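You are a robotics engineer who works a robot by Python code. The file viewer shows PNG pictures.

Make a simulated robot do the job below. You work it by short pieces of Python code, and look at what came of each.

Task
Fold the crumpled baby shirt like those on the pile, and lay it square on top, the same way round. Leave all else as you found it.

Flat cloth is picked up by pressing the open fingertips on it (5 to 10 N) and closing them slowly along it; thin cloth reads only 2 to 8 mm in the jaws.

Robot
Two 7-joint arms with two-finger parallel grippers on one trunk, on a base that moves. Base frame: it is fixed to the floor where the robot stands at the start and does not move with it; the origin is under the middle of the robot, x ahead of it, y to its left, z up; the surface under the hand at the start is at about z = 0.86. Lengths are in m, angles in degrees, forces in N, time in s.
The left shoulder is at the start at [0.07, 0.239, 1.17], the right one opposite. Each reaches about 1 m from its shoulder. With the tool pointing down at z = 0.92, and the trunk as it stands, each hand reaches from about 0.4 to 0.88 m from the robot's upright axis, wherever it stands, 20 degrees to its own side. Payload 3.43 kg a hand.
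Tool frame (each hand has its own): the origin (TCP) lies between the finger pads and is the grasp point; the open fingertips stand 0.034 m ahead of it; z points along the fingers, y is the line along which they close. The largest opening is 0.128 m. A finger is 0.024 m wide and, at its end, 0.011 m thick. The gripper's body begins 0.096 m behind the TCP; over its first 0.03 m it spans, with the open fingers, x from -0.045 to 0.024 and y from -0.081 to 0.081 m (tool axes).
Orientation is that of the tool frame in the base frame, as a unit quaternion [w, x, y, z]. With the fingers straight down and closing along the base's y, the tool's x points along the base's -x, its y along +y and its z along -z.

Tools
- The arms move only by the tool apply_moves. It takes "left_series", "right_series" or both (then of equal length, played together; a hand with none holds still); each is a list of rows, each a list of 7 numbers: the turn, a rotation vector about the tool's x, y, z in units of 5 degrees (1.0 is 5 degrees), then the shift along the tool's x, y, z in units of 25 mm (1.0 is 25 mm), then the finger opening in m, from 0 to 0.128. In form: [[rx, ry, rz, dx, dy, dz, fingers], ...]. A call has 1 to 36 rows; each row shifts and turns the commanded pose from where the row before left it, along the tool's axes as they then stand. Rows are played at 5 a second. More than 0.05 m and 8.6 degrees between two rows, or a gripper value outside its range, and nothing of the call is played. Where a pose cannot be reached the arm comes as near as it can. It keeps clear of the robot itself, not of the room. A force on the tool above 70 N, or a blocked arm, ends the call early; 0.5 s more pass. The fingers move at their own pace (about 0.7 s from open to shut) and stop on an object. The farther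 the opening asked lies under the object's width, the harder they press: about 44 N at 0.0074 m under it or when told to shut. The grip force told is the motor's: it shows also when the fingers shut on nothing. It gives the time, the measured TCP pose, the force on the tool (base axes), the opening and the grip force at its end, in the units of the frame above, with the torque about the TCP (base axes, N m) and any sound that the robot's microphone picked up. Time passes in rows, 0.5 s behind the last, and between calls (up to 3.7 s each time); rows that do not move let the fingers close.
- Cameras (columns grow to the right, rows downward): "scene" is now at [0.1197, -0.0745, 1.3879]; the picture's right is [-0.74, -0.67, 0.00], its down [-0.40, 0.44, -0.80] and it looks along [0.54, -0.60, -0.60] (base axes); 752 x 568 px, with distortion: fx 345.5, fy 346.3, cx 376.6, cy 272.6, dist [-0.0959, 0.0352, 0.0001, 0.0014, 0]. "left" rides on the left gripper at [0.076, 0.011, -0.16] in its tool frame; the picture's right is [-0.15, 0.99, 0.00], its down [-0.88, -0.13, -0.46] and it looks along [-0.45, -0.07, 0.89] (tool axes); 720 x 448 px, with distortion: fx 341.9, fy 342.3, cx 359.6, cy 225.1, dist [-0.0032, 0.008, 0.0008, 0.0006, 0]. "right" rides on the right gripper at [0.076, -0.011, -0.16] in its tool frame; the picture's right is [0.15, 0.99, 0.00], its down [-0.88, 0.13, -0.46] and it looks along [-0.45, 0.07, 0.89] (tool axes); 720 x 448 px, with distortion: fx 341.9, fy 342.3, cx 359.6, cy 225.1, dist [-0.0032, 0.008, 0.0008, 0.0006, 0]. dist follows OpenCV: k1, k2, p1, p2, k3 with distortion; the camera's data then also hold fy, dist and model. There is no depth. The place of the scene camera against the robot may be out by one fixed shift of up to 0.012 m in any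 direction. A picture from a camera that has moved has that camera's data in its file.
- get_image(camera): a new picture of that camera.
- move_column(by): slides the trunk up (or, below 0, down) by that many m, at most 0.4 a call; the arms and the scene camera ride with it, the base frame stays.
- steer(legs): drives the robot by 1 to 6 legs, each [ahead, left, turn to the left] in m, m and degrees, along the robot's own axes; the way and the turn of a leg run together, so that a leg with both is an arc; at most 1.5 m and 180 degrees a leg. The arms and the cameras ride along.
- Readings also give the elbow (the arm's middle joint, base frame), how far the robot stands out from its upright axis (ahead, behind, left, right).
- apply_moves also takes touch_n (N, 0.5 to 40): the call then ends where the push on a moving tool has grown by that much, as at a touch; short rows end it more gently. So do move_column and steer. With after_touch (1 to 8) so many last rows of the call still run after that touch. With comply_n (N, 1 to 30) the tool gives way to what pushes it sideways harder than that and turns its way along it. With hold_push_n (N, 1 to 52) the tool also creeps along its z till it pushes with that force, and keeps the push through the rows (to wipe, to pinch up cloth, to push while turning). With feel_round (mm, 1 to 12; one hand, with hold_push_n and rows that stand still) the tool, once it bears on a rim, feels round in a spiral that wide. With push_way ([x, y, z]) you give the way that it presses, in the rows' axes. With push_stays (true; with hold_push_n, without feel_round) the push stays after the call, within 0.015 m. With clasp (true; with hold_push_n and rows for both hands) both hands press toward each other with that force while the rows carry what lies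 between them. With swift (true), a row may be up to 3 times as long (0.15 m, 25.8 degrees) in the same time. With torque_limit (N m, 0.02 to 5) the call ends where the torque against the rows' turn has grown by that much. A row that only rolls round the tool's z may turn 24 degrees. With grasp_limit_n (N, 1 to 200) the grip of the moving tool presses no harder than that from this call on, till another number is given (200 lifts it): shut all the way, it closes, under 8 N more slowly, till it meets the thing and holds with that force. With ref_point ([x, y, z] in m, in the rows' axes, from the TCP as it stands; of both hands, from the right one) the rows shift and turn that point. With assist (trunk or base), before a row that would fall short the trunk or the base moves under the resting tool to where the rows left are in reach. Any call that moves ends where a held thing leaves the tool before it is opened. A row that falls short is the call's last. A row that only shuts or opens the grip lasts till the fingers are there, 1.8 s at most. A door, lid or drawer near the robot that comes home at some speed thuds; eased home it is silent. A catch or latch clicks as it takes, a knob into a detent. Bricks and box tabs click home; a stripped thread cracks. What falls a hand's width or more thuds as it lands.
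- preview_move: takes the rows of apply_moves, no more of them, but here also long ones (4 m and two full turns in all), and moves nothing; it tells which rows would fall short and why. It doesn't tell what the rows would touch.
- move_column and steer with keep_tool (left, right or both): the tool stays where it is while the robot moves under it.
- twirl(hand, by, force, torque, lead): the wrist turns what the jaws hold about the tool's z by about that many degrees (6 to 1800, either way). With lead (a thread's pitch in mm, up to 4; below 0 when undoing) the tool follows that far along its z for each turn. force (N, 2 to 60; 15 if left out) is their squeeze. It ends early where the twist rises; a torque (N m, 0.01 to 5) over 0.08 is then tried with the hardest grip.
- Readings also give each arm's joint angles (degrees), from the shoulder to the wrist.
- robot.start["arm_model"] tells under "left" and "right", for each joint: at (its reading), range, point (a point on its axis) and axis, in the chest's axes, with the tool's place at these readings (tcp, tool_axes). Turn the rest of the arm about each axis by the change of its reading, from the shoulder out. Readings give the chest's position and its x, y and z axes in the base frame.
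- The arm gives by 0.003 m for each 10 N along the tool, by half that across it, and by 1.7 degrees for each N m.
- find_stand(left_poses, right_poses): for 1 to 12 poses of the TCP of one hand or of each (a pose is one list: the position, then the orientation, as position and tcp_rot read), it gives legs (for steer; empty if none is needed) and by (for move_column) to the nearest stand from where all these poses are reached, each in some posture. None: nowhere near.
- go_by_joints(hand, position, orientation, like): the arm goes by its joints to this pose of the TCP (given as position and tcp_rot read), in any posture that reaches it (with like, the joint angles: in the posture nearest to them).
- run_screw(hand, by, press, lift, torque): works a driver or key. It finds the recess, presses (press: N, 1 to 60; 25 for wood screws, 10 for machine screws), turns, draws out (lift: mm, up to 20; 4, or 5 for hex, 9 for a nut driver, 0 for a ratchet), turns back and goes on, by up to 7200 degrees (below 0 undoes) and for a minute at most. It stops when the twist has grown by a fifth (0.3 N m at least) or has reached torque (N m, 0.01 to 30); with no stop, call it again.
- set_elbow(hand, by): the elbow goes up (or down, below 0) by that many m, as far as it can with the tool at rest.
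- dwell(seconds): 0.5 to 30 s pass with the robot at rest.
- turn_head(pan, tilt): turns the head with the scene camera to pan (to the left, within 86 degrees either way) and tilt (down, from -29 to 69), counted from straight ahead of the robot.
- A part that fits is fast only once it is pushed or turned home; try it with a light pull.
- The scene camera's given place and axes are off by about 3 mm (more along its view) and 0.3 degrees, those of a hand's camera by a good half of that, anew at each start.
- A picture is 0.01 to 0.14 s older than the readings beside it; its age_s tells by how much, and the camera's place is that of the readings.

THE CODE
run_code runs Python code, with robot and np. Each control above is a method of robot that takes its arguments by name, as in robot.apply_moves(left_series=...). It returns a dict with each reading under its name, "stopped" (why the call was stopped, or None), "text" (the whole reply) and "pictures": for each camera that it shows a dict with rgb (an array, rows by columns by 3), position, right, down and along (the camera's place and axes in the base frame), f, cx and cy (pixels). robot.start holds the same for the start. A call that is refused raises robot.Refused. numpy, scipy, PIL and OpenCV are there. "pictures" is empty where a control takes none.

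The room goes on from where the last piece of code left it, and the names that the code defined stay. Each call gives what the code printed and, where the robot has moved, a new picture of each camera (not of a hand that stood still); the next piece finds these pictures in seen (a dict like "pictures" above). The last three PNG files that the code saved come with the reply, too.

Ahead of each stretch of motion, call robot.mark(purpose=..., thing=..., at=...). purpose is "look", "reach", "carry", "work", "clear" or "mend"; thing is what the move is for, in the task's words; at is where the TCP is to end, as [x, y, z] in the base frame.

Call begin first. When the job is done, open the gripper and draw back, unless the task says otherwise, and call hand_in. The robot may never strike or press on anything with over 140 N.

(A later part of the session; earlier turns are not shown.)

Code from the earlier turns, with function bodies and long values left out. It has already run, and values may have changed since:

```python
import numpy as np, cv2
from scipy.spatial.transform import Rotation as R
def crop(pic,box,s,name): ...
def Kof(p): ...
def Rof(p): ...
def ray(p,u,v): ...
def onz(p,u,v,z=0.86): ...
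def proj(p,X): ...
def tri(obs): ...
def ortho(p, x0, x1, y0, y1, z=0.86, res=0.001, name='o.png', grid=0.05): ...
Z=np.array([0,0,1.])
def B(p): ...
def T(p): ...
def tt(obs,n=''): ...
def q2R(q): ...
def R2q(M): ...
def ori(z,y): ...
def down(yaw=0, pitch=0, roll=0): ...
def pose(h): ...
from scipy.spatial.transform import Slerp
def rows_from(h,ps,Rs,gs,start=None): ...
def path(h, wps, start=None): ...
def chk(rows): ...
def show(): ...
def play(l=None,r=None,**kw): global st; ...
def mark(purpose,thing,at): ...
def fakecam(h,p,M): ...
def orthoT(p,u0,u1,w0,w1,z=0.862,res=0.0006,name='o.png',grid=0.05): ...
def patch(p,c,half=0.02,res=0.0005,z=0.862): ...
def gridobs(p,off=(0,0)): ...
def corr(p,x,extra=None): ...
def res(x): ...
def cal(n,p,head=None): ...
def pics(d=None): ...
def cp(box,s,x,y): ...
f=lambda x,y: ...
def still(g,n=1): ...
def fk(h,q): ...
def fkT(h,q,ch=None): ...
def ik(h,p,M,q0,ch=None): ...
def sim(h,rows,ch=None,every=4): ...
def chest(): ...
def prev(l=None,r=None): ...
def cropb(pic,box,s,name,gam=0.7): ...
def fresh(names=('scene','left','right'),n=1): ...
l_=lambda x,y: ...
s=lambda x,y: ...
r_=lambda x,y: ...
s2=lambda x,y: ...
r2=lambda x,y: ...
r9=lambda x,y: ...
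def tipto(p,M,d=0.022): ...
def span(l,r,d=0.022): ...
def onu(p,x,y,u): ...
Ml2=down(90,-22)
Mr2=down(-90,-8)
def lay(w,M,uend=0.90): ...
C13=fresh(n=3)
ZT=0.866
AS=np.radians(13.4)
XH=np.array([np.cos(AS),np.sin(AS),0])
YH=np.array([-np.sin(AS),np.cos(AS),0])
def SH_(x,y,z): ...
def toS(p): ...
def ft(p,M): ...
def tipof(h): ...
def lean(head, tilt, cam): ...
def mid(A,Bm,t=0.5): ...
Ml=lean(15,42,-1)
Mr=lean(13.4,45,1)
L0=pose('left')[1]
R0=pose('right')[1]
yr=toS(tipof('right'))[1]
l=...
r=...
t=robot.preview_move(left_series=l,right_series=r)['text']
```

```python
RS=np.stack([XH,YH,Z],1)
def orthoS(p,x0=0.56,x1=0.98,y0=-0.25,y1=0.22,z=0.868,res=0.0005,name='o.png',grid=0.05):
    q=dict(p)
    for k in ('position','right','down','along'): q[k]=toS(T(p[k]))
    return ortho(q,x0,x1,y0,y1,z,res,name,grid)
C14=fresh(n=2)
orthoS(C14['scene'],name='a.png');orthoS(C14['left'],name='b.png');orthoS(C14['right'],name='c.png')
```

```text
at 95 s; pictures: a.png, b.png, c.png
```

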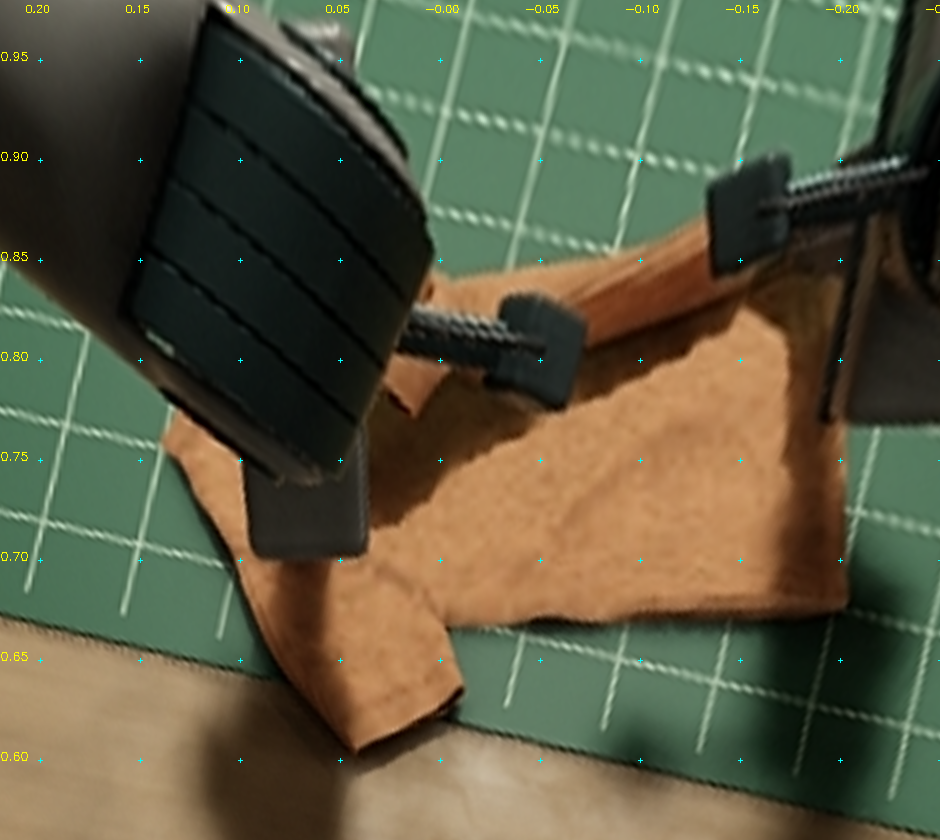

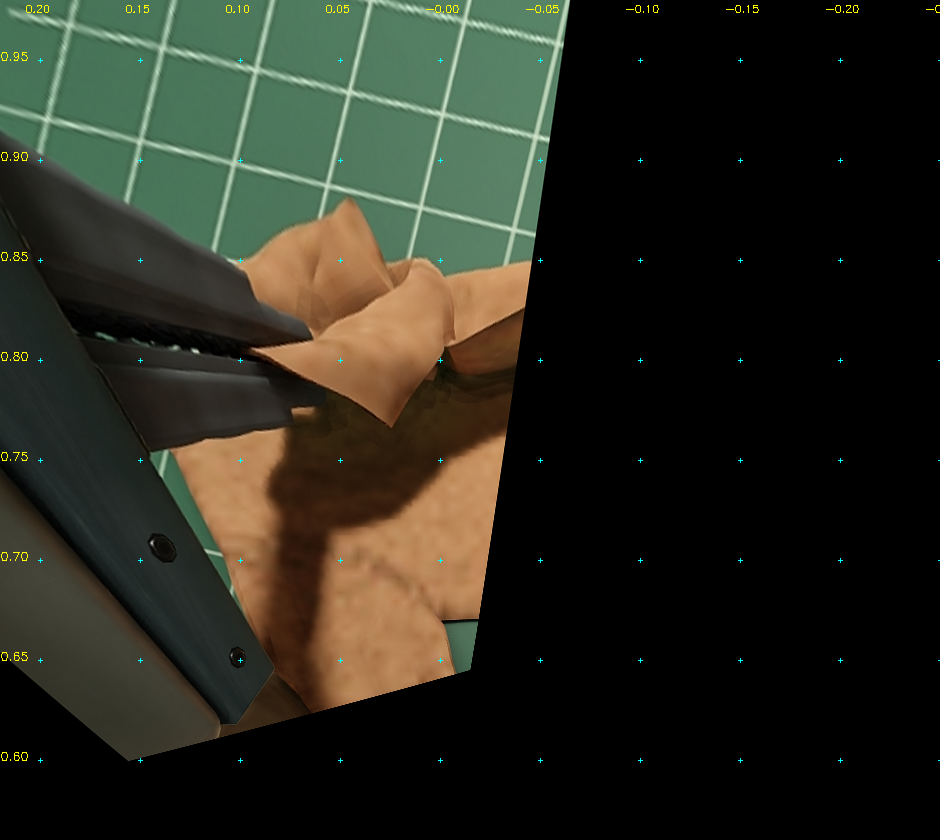

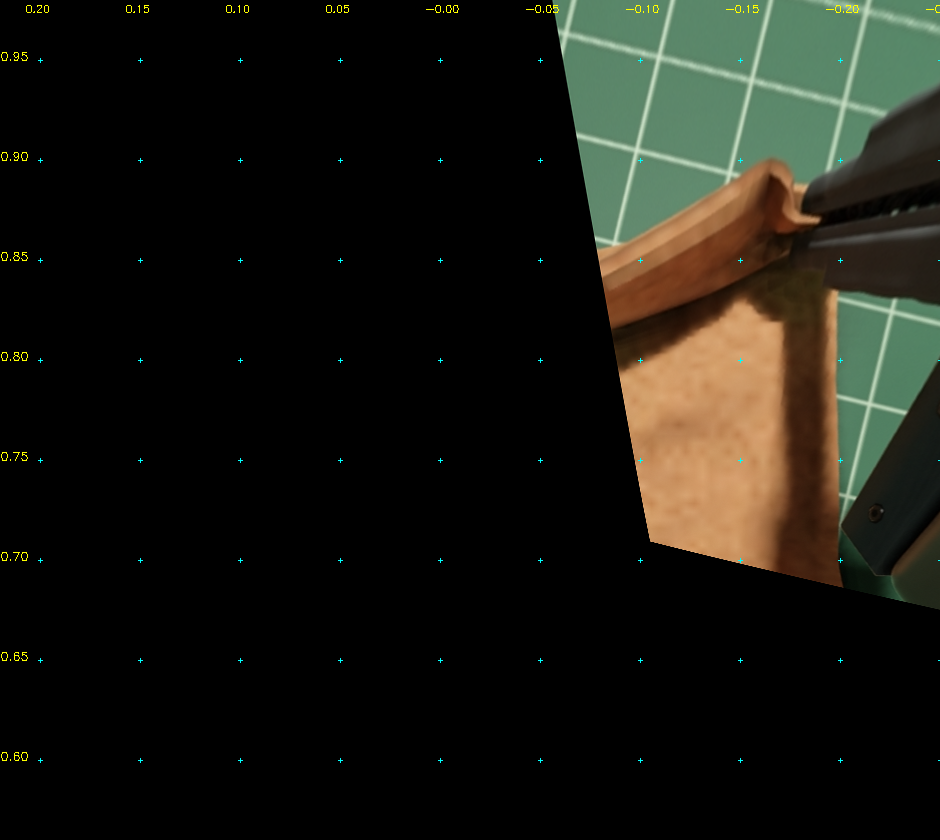

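```python
def triS(obs,z=0.868,n=''):
    o=[(p,*proj(p,B(SH_(x,y,z)))[0]) for p,x,y in obs];X,e=tri(o);print(n,toS(T(X)).round(4),np.round(e,4));return toS(T(X))
triS([(C14['scene'],0.772,0.013),(C14['left'],0.767,0.025)],n='cuff lower')
print([toS(T(C14[k]['position'])).round(3) for k in C14])
cropb(C14['left'],(240,0,480,240),4,'a.png',0.7);cropb(C14['right'],(260,0,460,240),4,'b.png',0.7);cropb(C14['scene'],(200,230,380,350),5.5,'c.png',0.7)
```

```text
cuff lower [0.7354 0.0139 0.9067] [0.0008 0.0008]
[array([0.281, 0.02 , 1.373]), array([ 0.644, -0.018,  1.023]), array([ 0.7  , -0.103,  1.016])]
at 95 s; pictures: a.png, b.png, c.png
```

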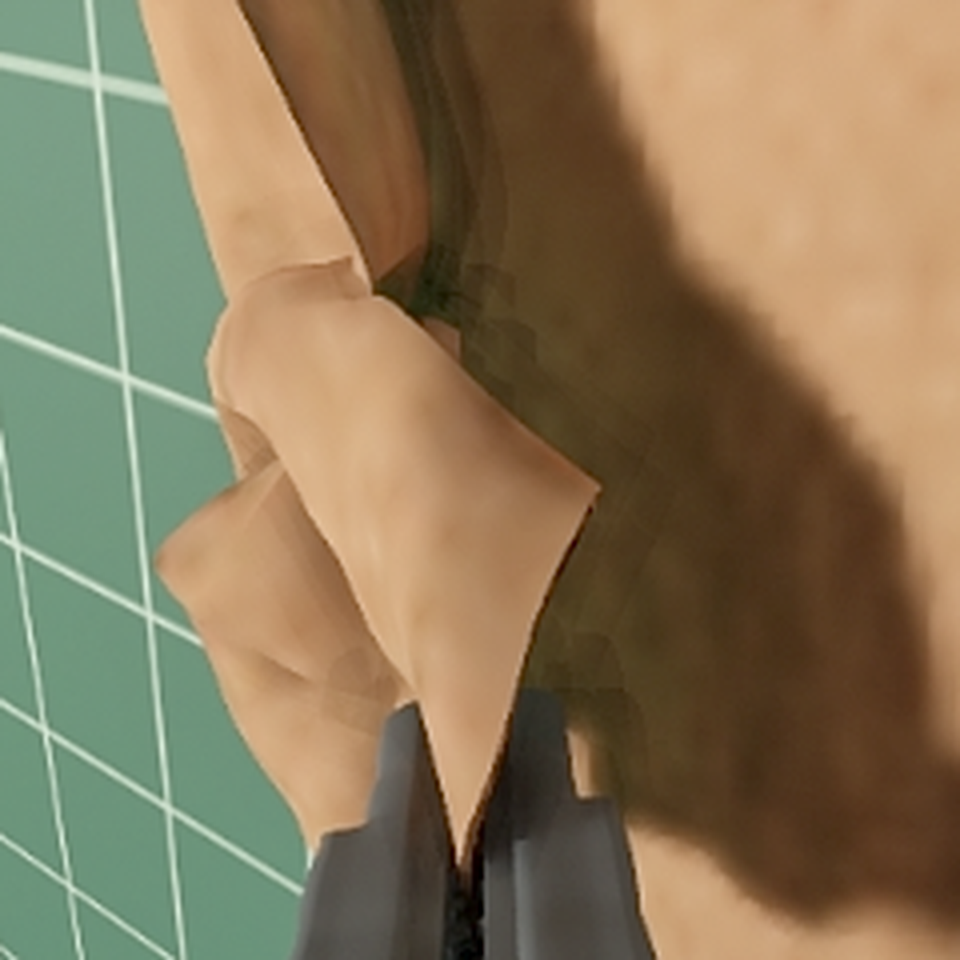

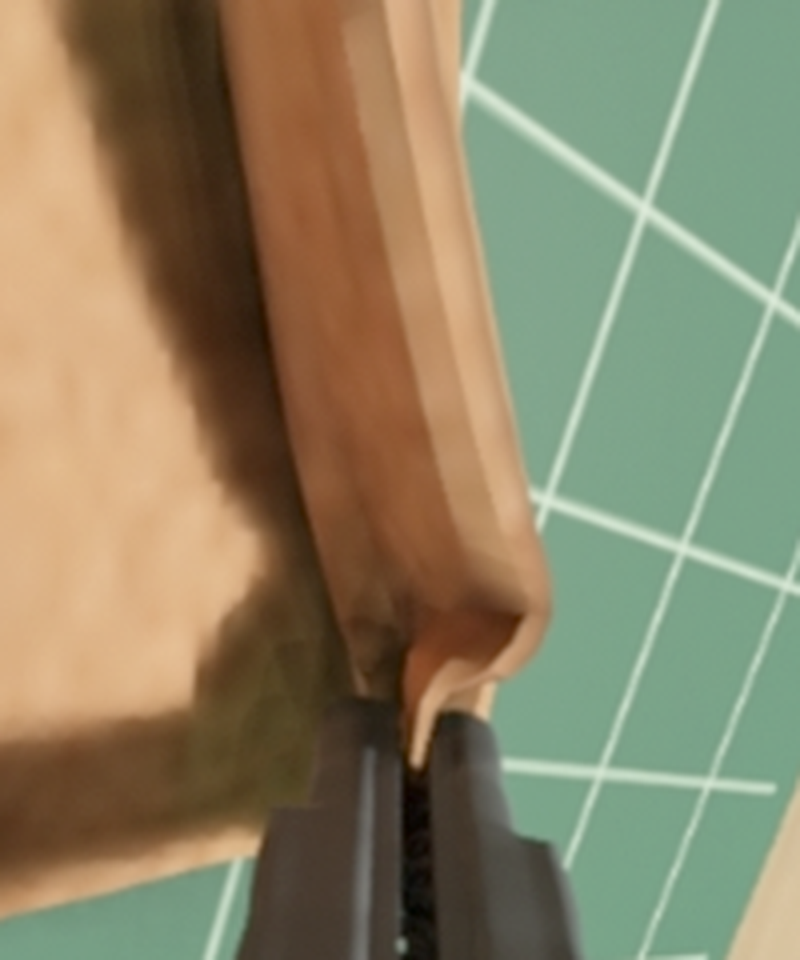

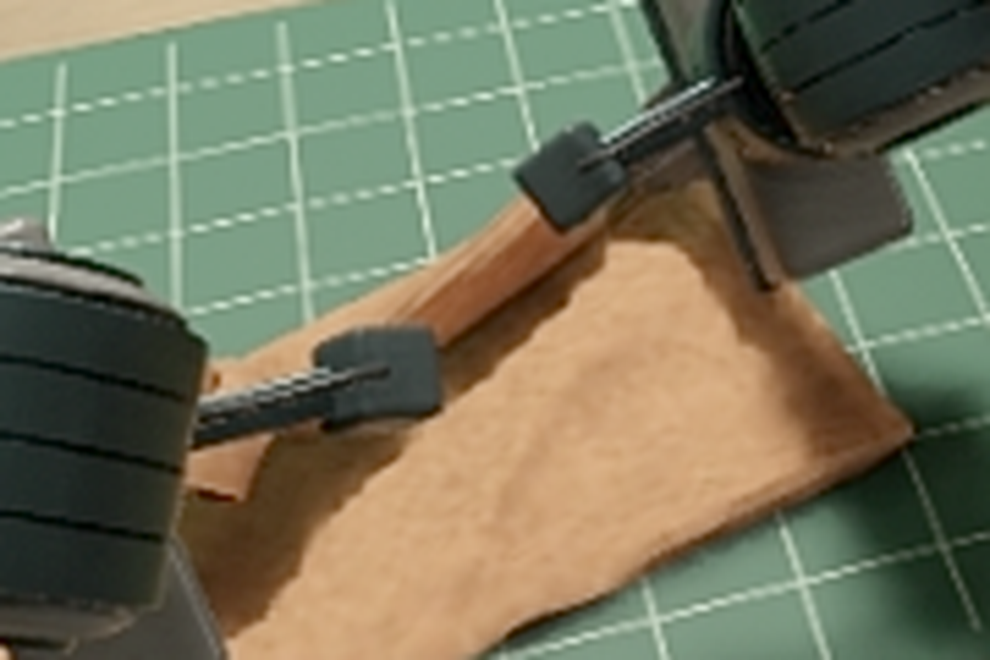

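```python
Ml=pose('left')[1]
mark('work','fold the far side of the baby shirt',ft(SH_(0.812,0.055,0.893),Ml))
Mup=down(13.4+90,-8)
p1=ft(SH_(0.812,0.055,0.893),Ml)
l=path('left',[(5,p1,Ml,0)])
play(l)
mark('clear','baby shirt',SH_(0.80,0.12,1.04))
l=path('left',[(2,p1,Ml,0.03),(6,p1-Ml[:,2]*0.055+Z*0.008,Ml,0.035),(13,SH_(0.80,0.12,1.04),Mup,0.05)])
print(chk(l))
play(l)
```

```text
left [0.7546 0.2346 0.9171] z [ 0.65  0.18 -0.74] y [-0.72 -0.19 -0.67] F [-0.3 -0.9  0.2] w 0.0028 gf 43.9 q [97.2, 25.1, -111.5, 120.8, -132.7, 89.0, 27.7] el [0.6  0.51 1.21]
right [0.8395 0.015  0.9123] z [ 0.69  0.16 -0.71] y [0.69 0.16 0.71] F [-0.5 -0.2 -0.5] w 0.0026 gf 44.1 q [102.3, 29.6, -121.5, 110.5, -141.1, 53.2, 3.6] el [ 0.57 -0.31  1.23]
t 96.1 stopped None chest [0.131 0.121 1.17 ]
["left joints allow a turn about the tool's z of: [220.0, -180.0]"]
(np.float64(6.1), np.float64(0.024))
left [0.7511 0.303  1.0417] z [ 0.03 -0.13 -0.99] y [-0.97 -0.23 -0.  ] F [ 0.   0.7 -0.3] w 0.0504 gf 0.1 q [103.4, 39.8, -93.1, 98.7, -76.9, 86.0, -17.3] el [0.54 0.61 1.25]
right [0.8389 0.0159 0.9123] z [ 0.69  0.16 -0.71] y [0.69 0.16 0.71] F [ 0.  -0.5  0. ] w 0.0026 gf 43.7 q [102.3, 29.6, -121.5, 110.6, -141.1, 53.2, 3.6] el [ 0.57 -0.31  1.23]
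t 99.6 stopped None chest [0.131 0.122 1.17 ]
["left joints allow a turn about the tool's z of: [150.0, -210.0]"]
at 100 s; pictures: scene, left
```

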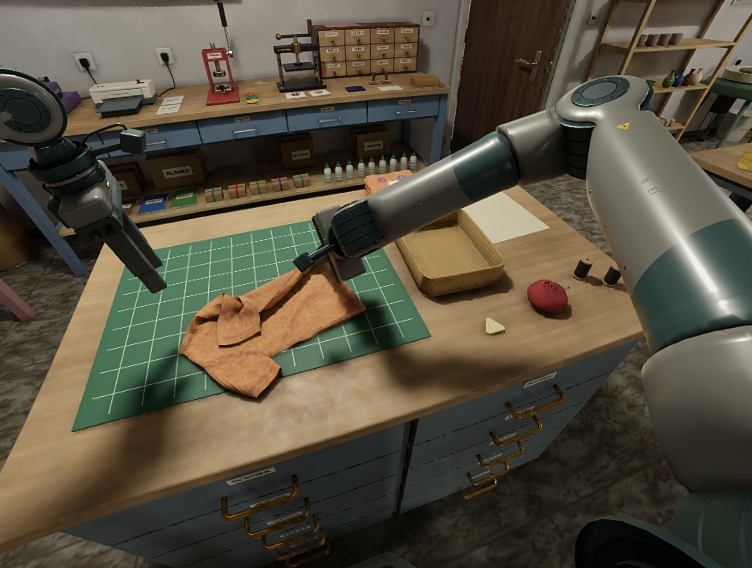

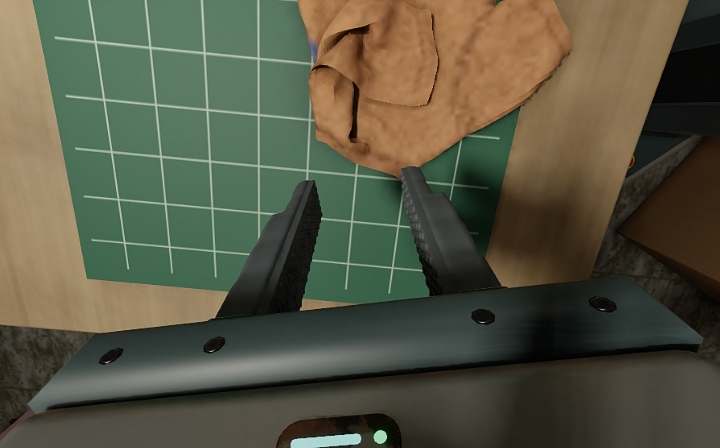

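```python
C15=fresh(n=2)
orthoS(C15['scene'],name='a.png');orthoS(C15['left'],0.58,0.92,-0.08,0.18,res=0.00033,name='b.png');cropb(C15['left'],(280,0,500,190),4.5,'c.png',0.8)
```

```text
at 100 s; pictures: a.png, b.png, c.png
```

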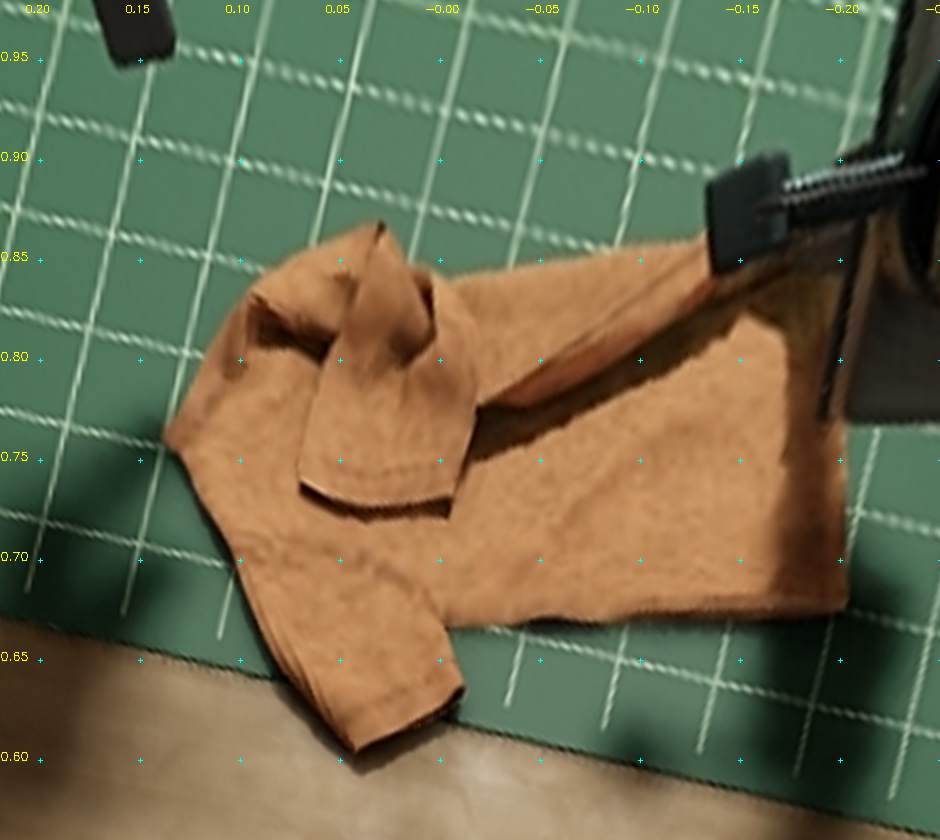

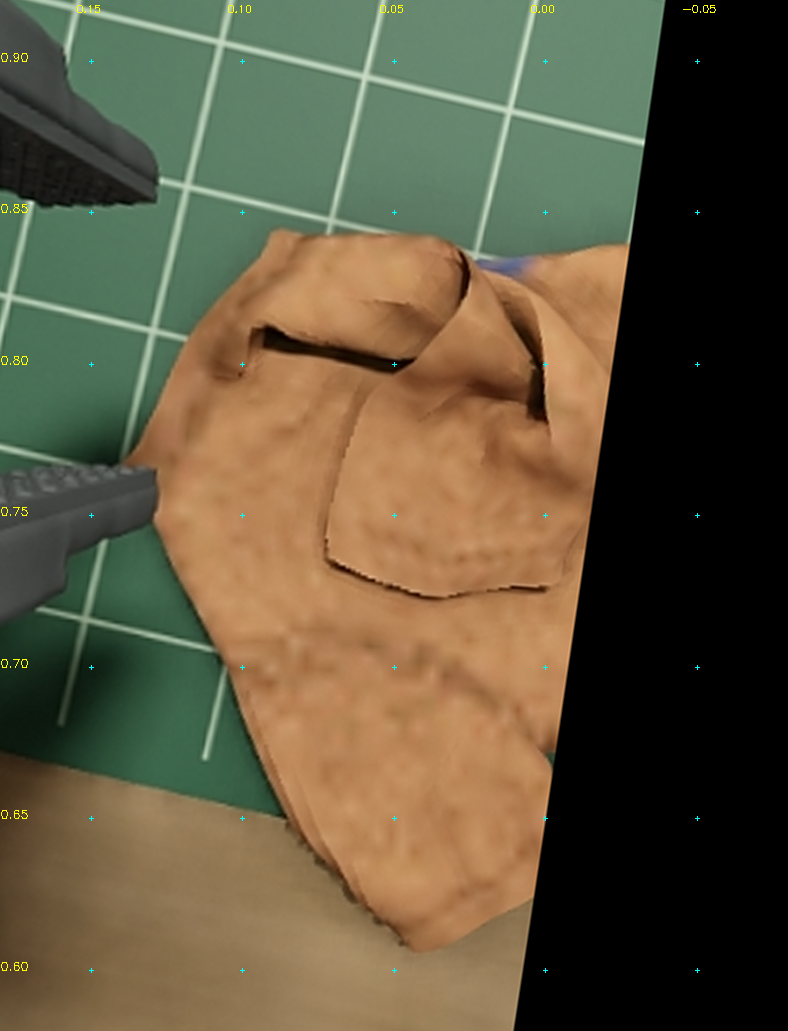

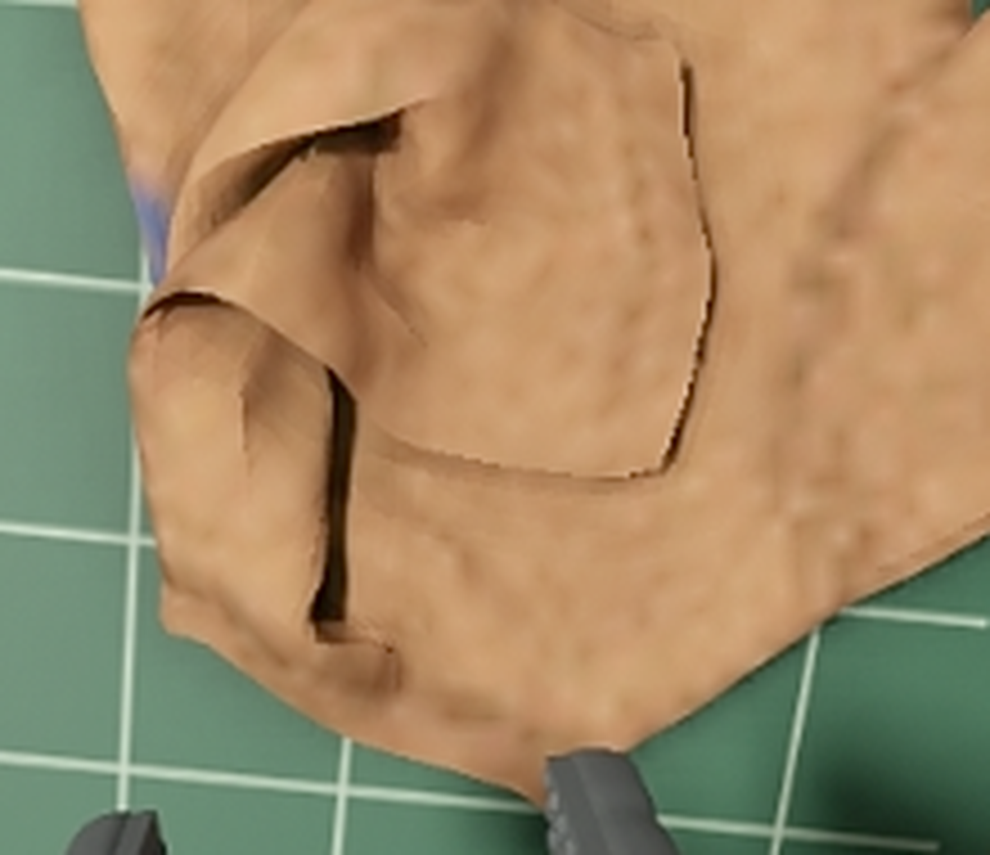

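```python
pk=triS([(C15['scene'],0.868,0.030),(C15['left'],0.836,0.027)],n='peak')
triS([(C15['scene'],0.738,0.070),(C15['left'],0.736,0.072)],n='cuff top')
triS([(C15['scene'],0.760,0.138),(C15['left'],0.764,0.140)],n='near neck')
Mv=down(103.4,0)
mark('mend','far shoulder of the baby shirt',ft(SH_(0.828,0.030,0.925),Mv))
play(path('left',[(7,ft(SH_(0.828,0.030,0.925),Mv),Mv,0.04)]))
C16=fresh(('left',));cropb(C16['left'],(230,0,490,260),4,'a.png',0.8)
```

```text
peak [0.832  0.03   0.8989] [0.0006 0.0006]
cuff top [0.7363 0.0709 0.8698] [0.0011 0.0011]
near neck [0.7637 0.1398 0.8643] [0.0009 0.0009]
left [0.7981 0.2203 0.9591] z [-0. -0. -1.] y [-0.97 -0.23  0.  ] F [0.  0.7 0. ] w 0.0401 gf 0.0 q [98.1, 23.3, -98.7, 84.4, -82.1, 85.0, -16.1] el [0.6  0.5  1.22]
right [0.8389 0.0155 0.9121] z [ 0.69  0.16 -0.71] y [0.69 0.16 0.71] F [-0.9  0.   0.7] w 0.0026 gf 44.1 q [102.3, 29.6, -121.4, 110.6, -141.1, 53.3, 3.6] el [ 0.57 -0.31  1.23]
t 102.2 stopped None chest [0.131 0.121 1.17 ]
["left joints allow a turn about the tool's z of: [150.0, -190.0]"]
at 102 s; pictures: scene, left, a.png
```

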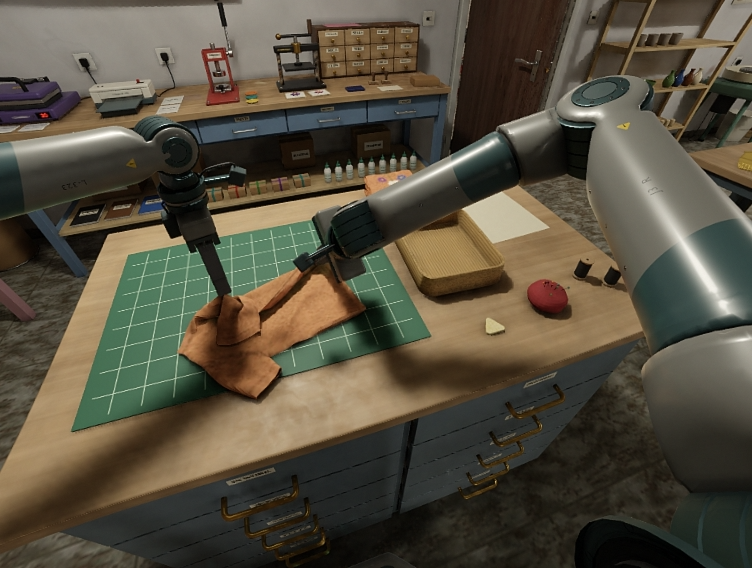

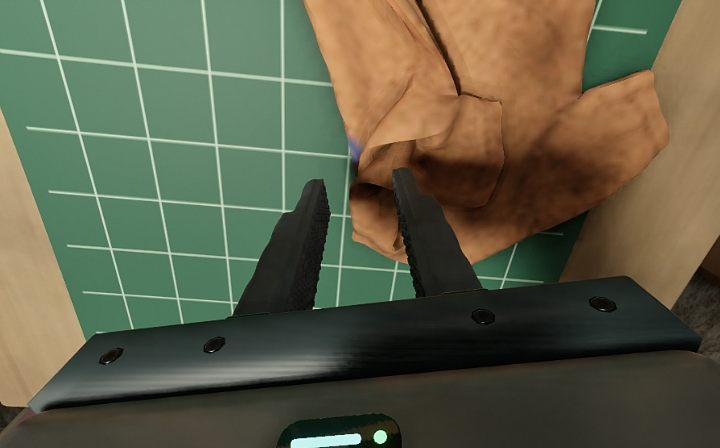

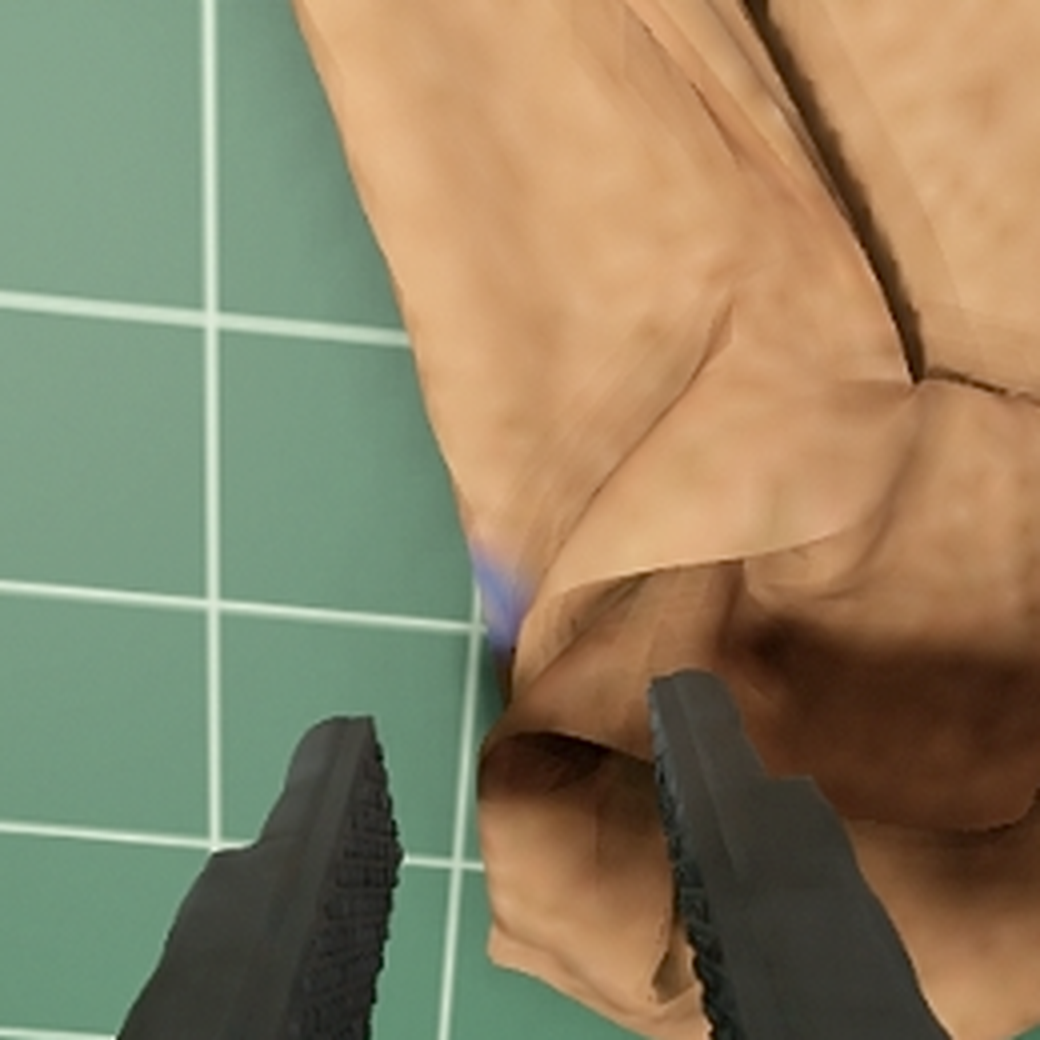

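```python
p1=ft(SH_(0.826,0.033,0.879),Mv)
mark('mend','far shoulder of the baby shirt',p1)
play(path('left',[(4,p1,Mv,0.04),(7,p1,Mv,0.0),(8,p1,Mv,0.0)]))
```

```text
left [0.797  0.2242 0.9128] z [-0.  0. -1.] y [-0.97 -0.23  0.  ] F [-0.3  0.5  0. ] w 0.0043 gf 10.3 q [94.6, 23.5, -100.2, 85.0, -85.3, 82.1, -15.5] el [0.6 0.5 1.2]
right [0.8389 0.0155 0.9121] z [ 0.69  0.16 -0.71] y [0.69 0.16 0.71] F [-0.3  0.4  0.5] w 0.0026 gf 43.9 q [102.3, 29.6, -121.4, 110.6, -141.1, 53.3, 3.6] el [ 0.57 -0.31  1.23]
t 114.3 stopped None chest [0.131 0.121 1.17 ]
["left joints allow a turn about the tool's z of: [150.0, -190.0]"]
at 114 s; pictures: scene, left
```

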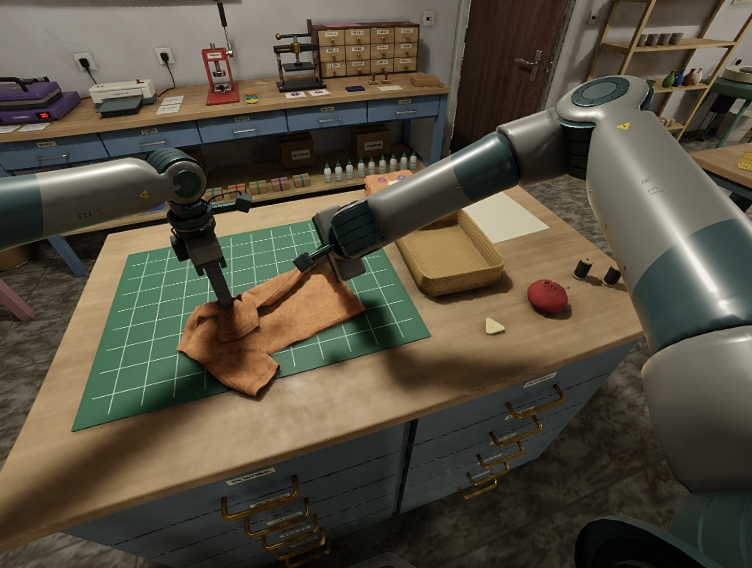

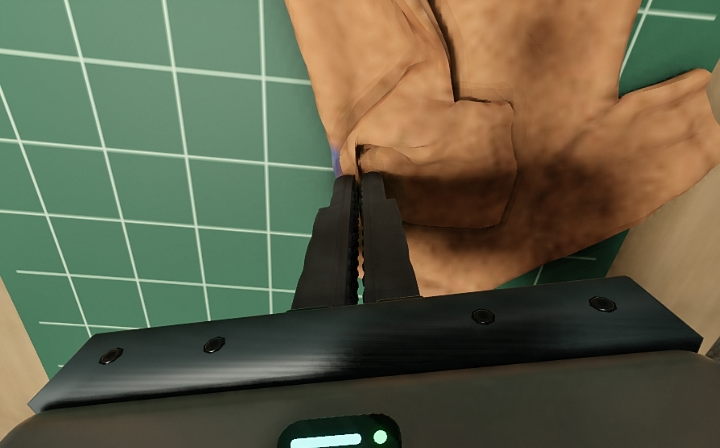

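```python
Mr=pose('right')[1]
mark('mend','far shoulder of the baby shirt',ft(SH_(0.852,0.093,0.93),Mv))
l=path('left',[(4,ft(SH_(0.832,0.05,0.918),Mv),Mv,0),(10,ft(SH_(0.852,0.093,0.93),Mv),Mv,0)])
r=path('right',[(10,ft(SH_(0.855,yr,0.902),Mr),Mr,0)])
play(l,r)
C17=fresh();orthoS(C17['scene'],name='a.png')
```

```text
left [0.8064 0.2872 0.9615] z [ 0.01 -0.   -1.  ] y [-0.97 -0.23 -0.01] F [ 0.8 -1.4  0.4] w 0.0043 gf 9.7 q [98.8, 30.1, -99.4, 85.8, -82.5, 85.1, -21.5] el [0.58 0.54 1.23]
right [0.8504 0.0186 0.9248] z [ 0.69  0.16 -0.71] y [0.69 0.16 0.71] F [-0.7  2.2 -0.1] w 0.0026 gf 44.3 q [104.0, 28.8, -121.8, 108.7, -138.6, 51.5, 2.2] el [ 0.58 -0.3   1.25]
t 116.9 stopped None chest [0.131 0.122 1.171]
["left joints allow a turn about the tool's z of: [150.0, -210.0]", "right joints allow a turn about the tool's z of: [240.0, -200.0]"]
at 117 s; pictures: scene, right, left, a.png
```

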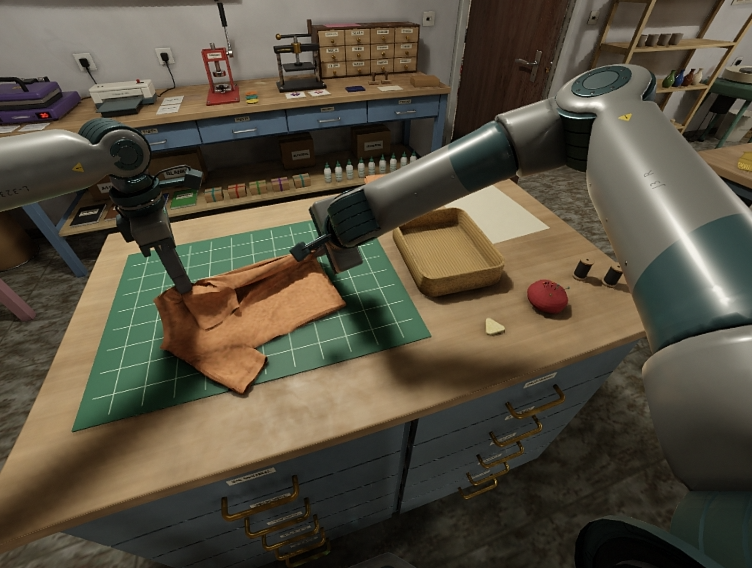

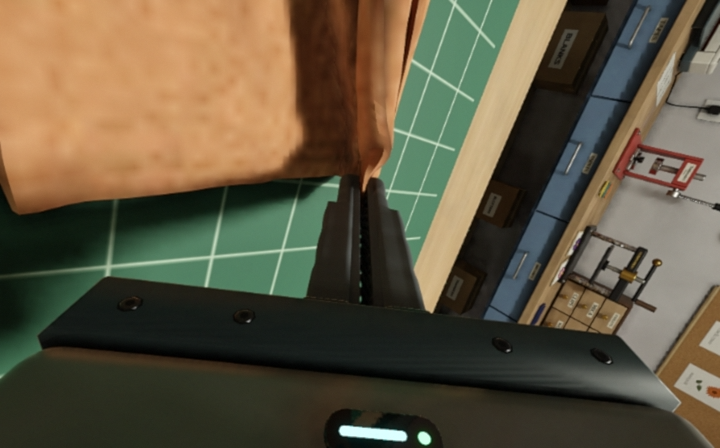

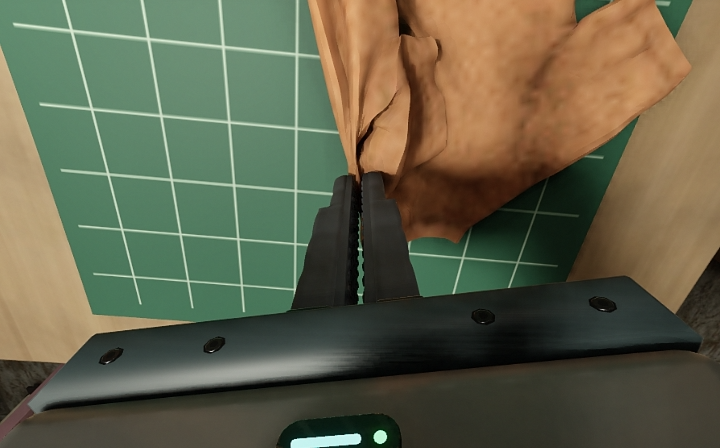

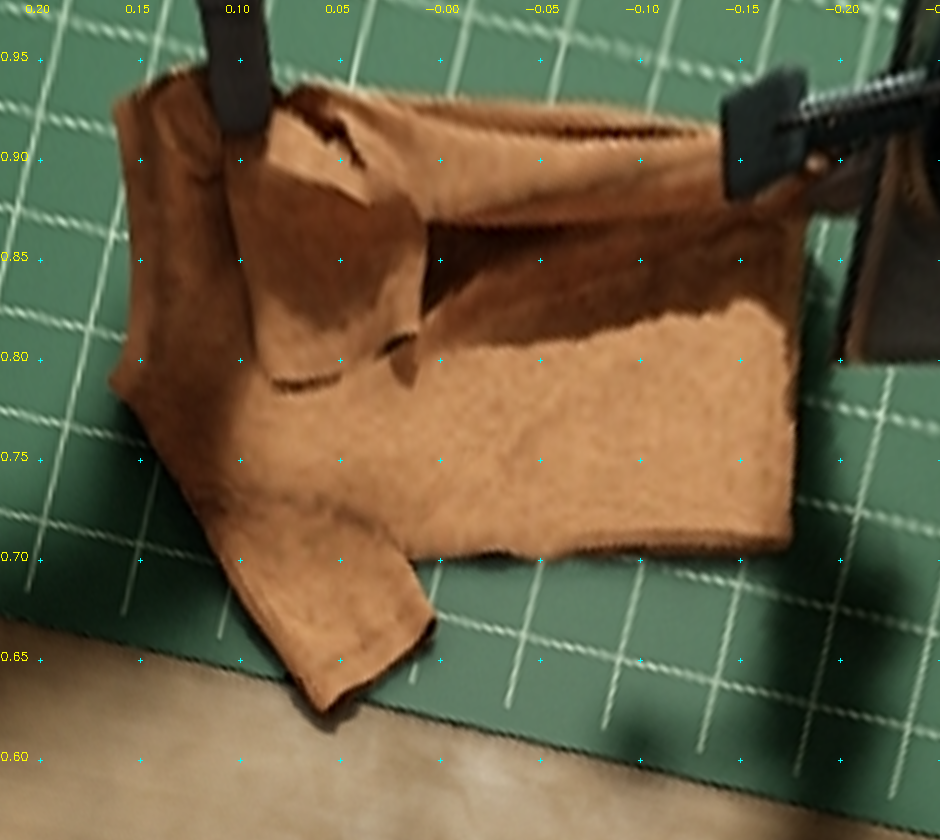

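```python
mark('work','fold the far side of the baby shirt',ft(SH_(0.893,0.091,0.876),Mv))
l=path('left',[(5,ft(SH_(0.882,0.092,0.90),Mv),Mv,0),(9,ft(SH_(0.893,0.091,0.876),Mv),Mv,0)])
r=path('right',[(5,ft(SH_(0.882,yr,0.892),Mr),Mr,0),(9,ft(SH_(0.882,yr,0.884),Mr),Mr,0)])
play(l,r)
C18=fresh();orthoS(C18['scene'],name='a.png');cropb(C18['left'],(240,0,500,260),4,'b.png',0.8)
```

```text
left [0.8477 0.2963 0.911 ] z [-0. -0. -1.] y [-0.97 -0.23  0.  ] F [-0.3 -1.2  1.6] w 0.0043 gf 10.0 q [93.9, 26.8, -100.2, 74.9, -84.5, 82.5, -28.8] el [0.59 0.52 1.19]
right [0.8754 0.0223 0.9099] z [ 0.69  0.16 -0.71] y [0.69 0.16 0.71] F [-0.1  1.3  0. ] w 0.0026 gf 44.1 q [101.5, 27.1, -121.5, 103.1, -138.3, 48.9, 0.1] el [ 0.58 -0.29  1.23]
t 119.2 stopped None chest [0.132 0.121 1.17 ]
["left joints allow a turn about the tool's z of: [140.0, -200.0]", "right joints allow a turn about the tool's z of: [240.0, -200.0]"]
at 119 s; pictures: scene, right, left, a.png, b.png
```

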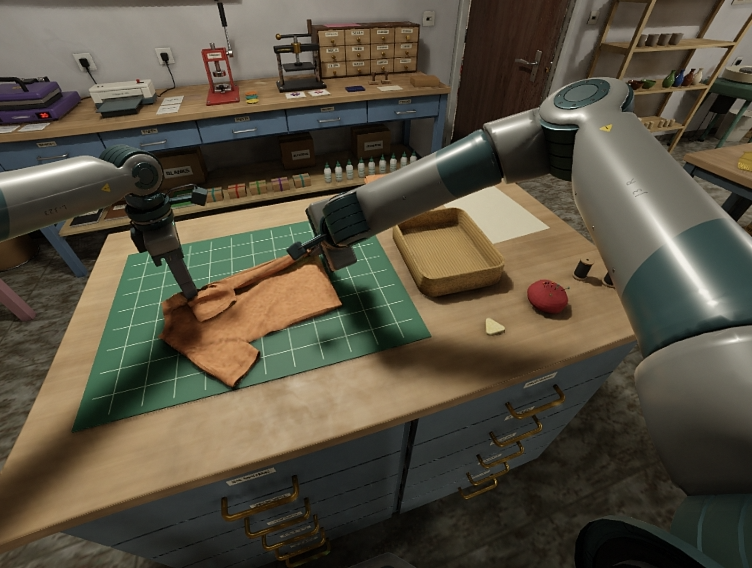

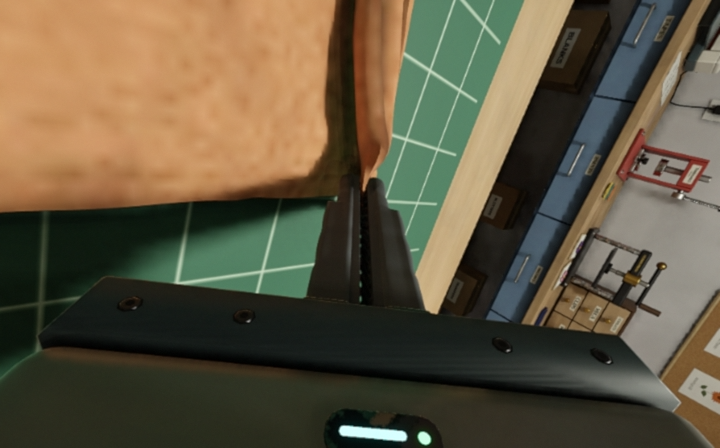

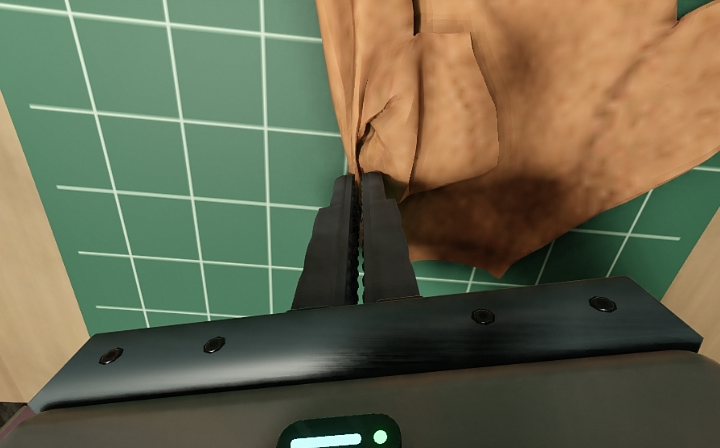

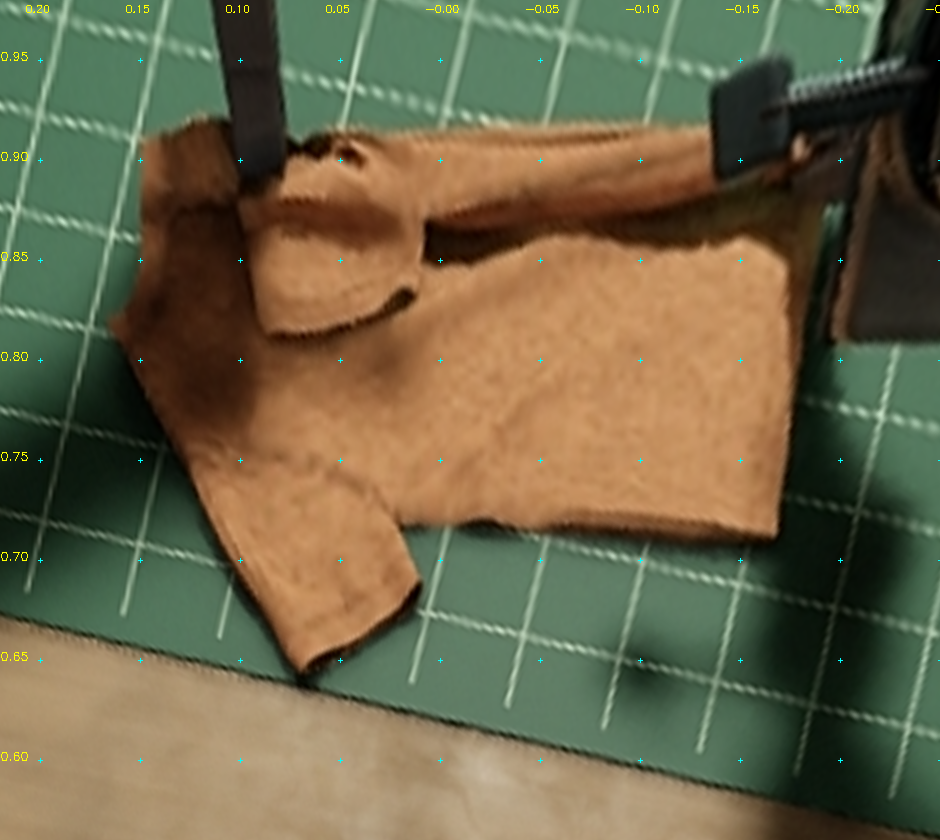

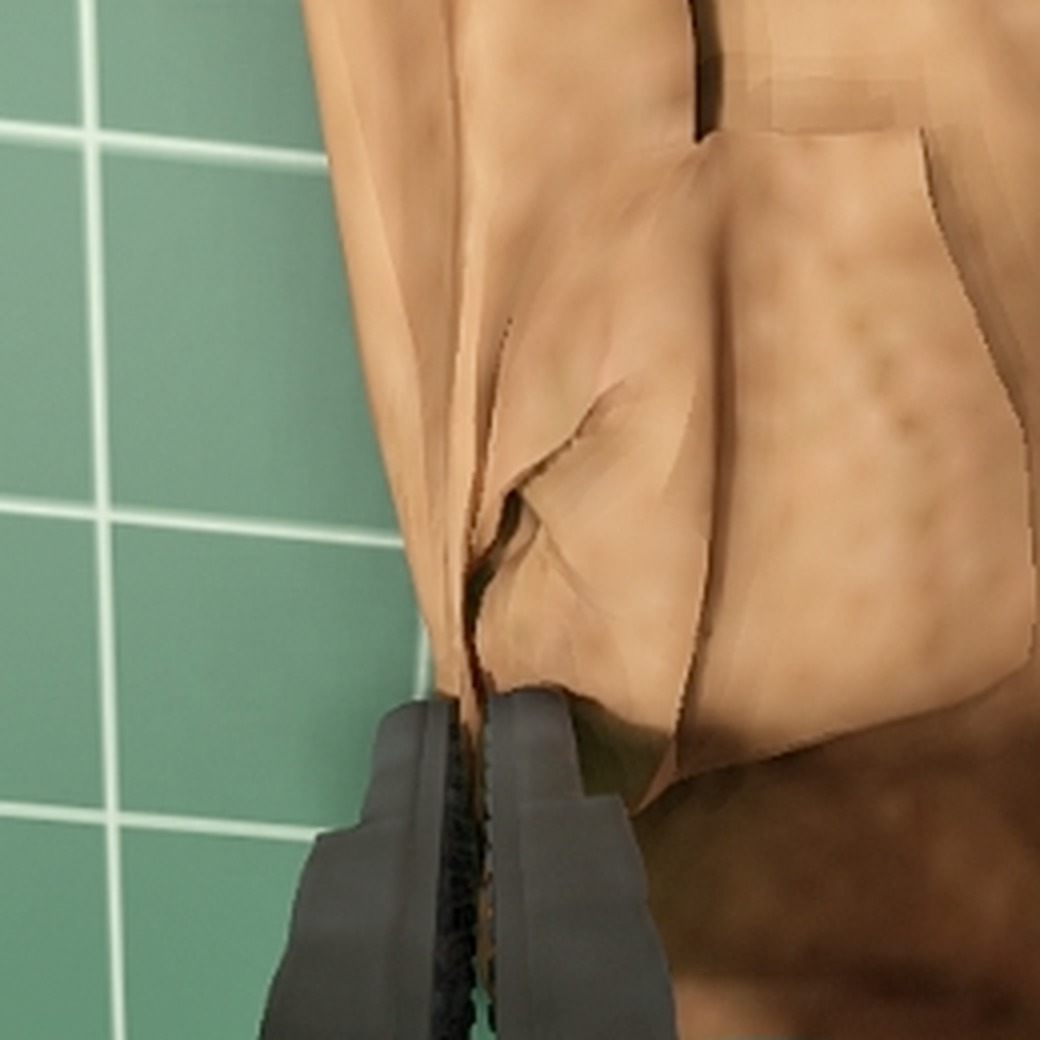

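```python
pr=pose('right')[0];pl=pose('left')[0]
Mr_up=down(13.4-90,-5)
r=path('right',[(2,pr+Z*0.002,Mr,0.018),(5,pr-YH*0.04+Z*0.006,Mr,0.02),(14,SH_(0.74,-0.19,1.03),Mr_up,0.04)])
l=path('left',[(4,pl,Mv,0.0),(6,pl+XH*0.008+Z*0.002,Mv,0.022),(9,pl+XH*0.018+Z*0.04,Mv,0.03),(14,SH_(0.78,0.14,1.04),Mv,0.04)])
print(chk(l),chk(r))
t=robot.preview_move(left_series=l,right_series=r)['text'];print(t)
if 'every row' in t:
    mark('clear','baby shirt',SH_(0.78,0.14,1.04))
    play(l,r)
    C19=fresh(n=2);orthoS(C19['scene'],name='a.png');orthoS(C19['left'],0.60,0.96,-0.08,0.20,res=0.00035,name='b.png')
```

```text
(np.float64(0.0), np.float64(0.049)) (np.float64(5.0), np.float64(0.032))
every row is in reach
left [0.727  0.3159 1.0414] z [-0.    0.01 -1.  ] y [-0.97 -0.23  0.  ] F [ 0.   0.2 -0.6] w 0.0398 gf 0.1 q [106.7, 38.4, -97.2, 101.7, -76.8, 90.8, -13.8] el [0.54 0.6  1.27]
right [ 0.7645 -0.0122  1.029 ] z [-0.02  0.08 -1.  ] y [ 0.97  0.23 -0.  ] F [-0.1 -0.   0. ] w 0.0395 gf 0.1 q [115.8, 27.4, -115.6, 91.5, -63.5, 73.9, -47.7] el [ 0.55 -0.29  1.33]
t 123.4 stopped None chest [0.132 0.121 1.17 ]
["left joints allow a turn about the tool's z of: [160.0, -190.0]", "right joints allow a turn about the tool's z of: [240.0, -130.0]"]
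at 123 s; pictures: scene, right, left, a.png, b.png
```

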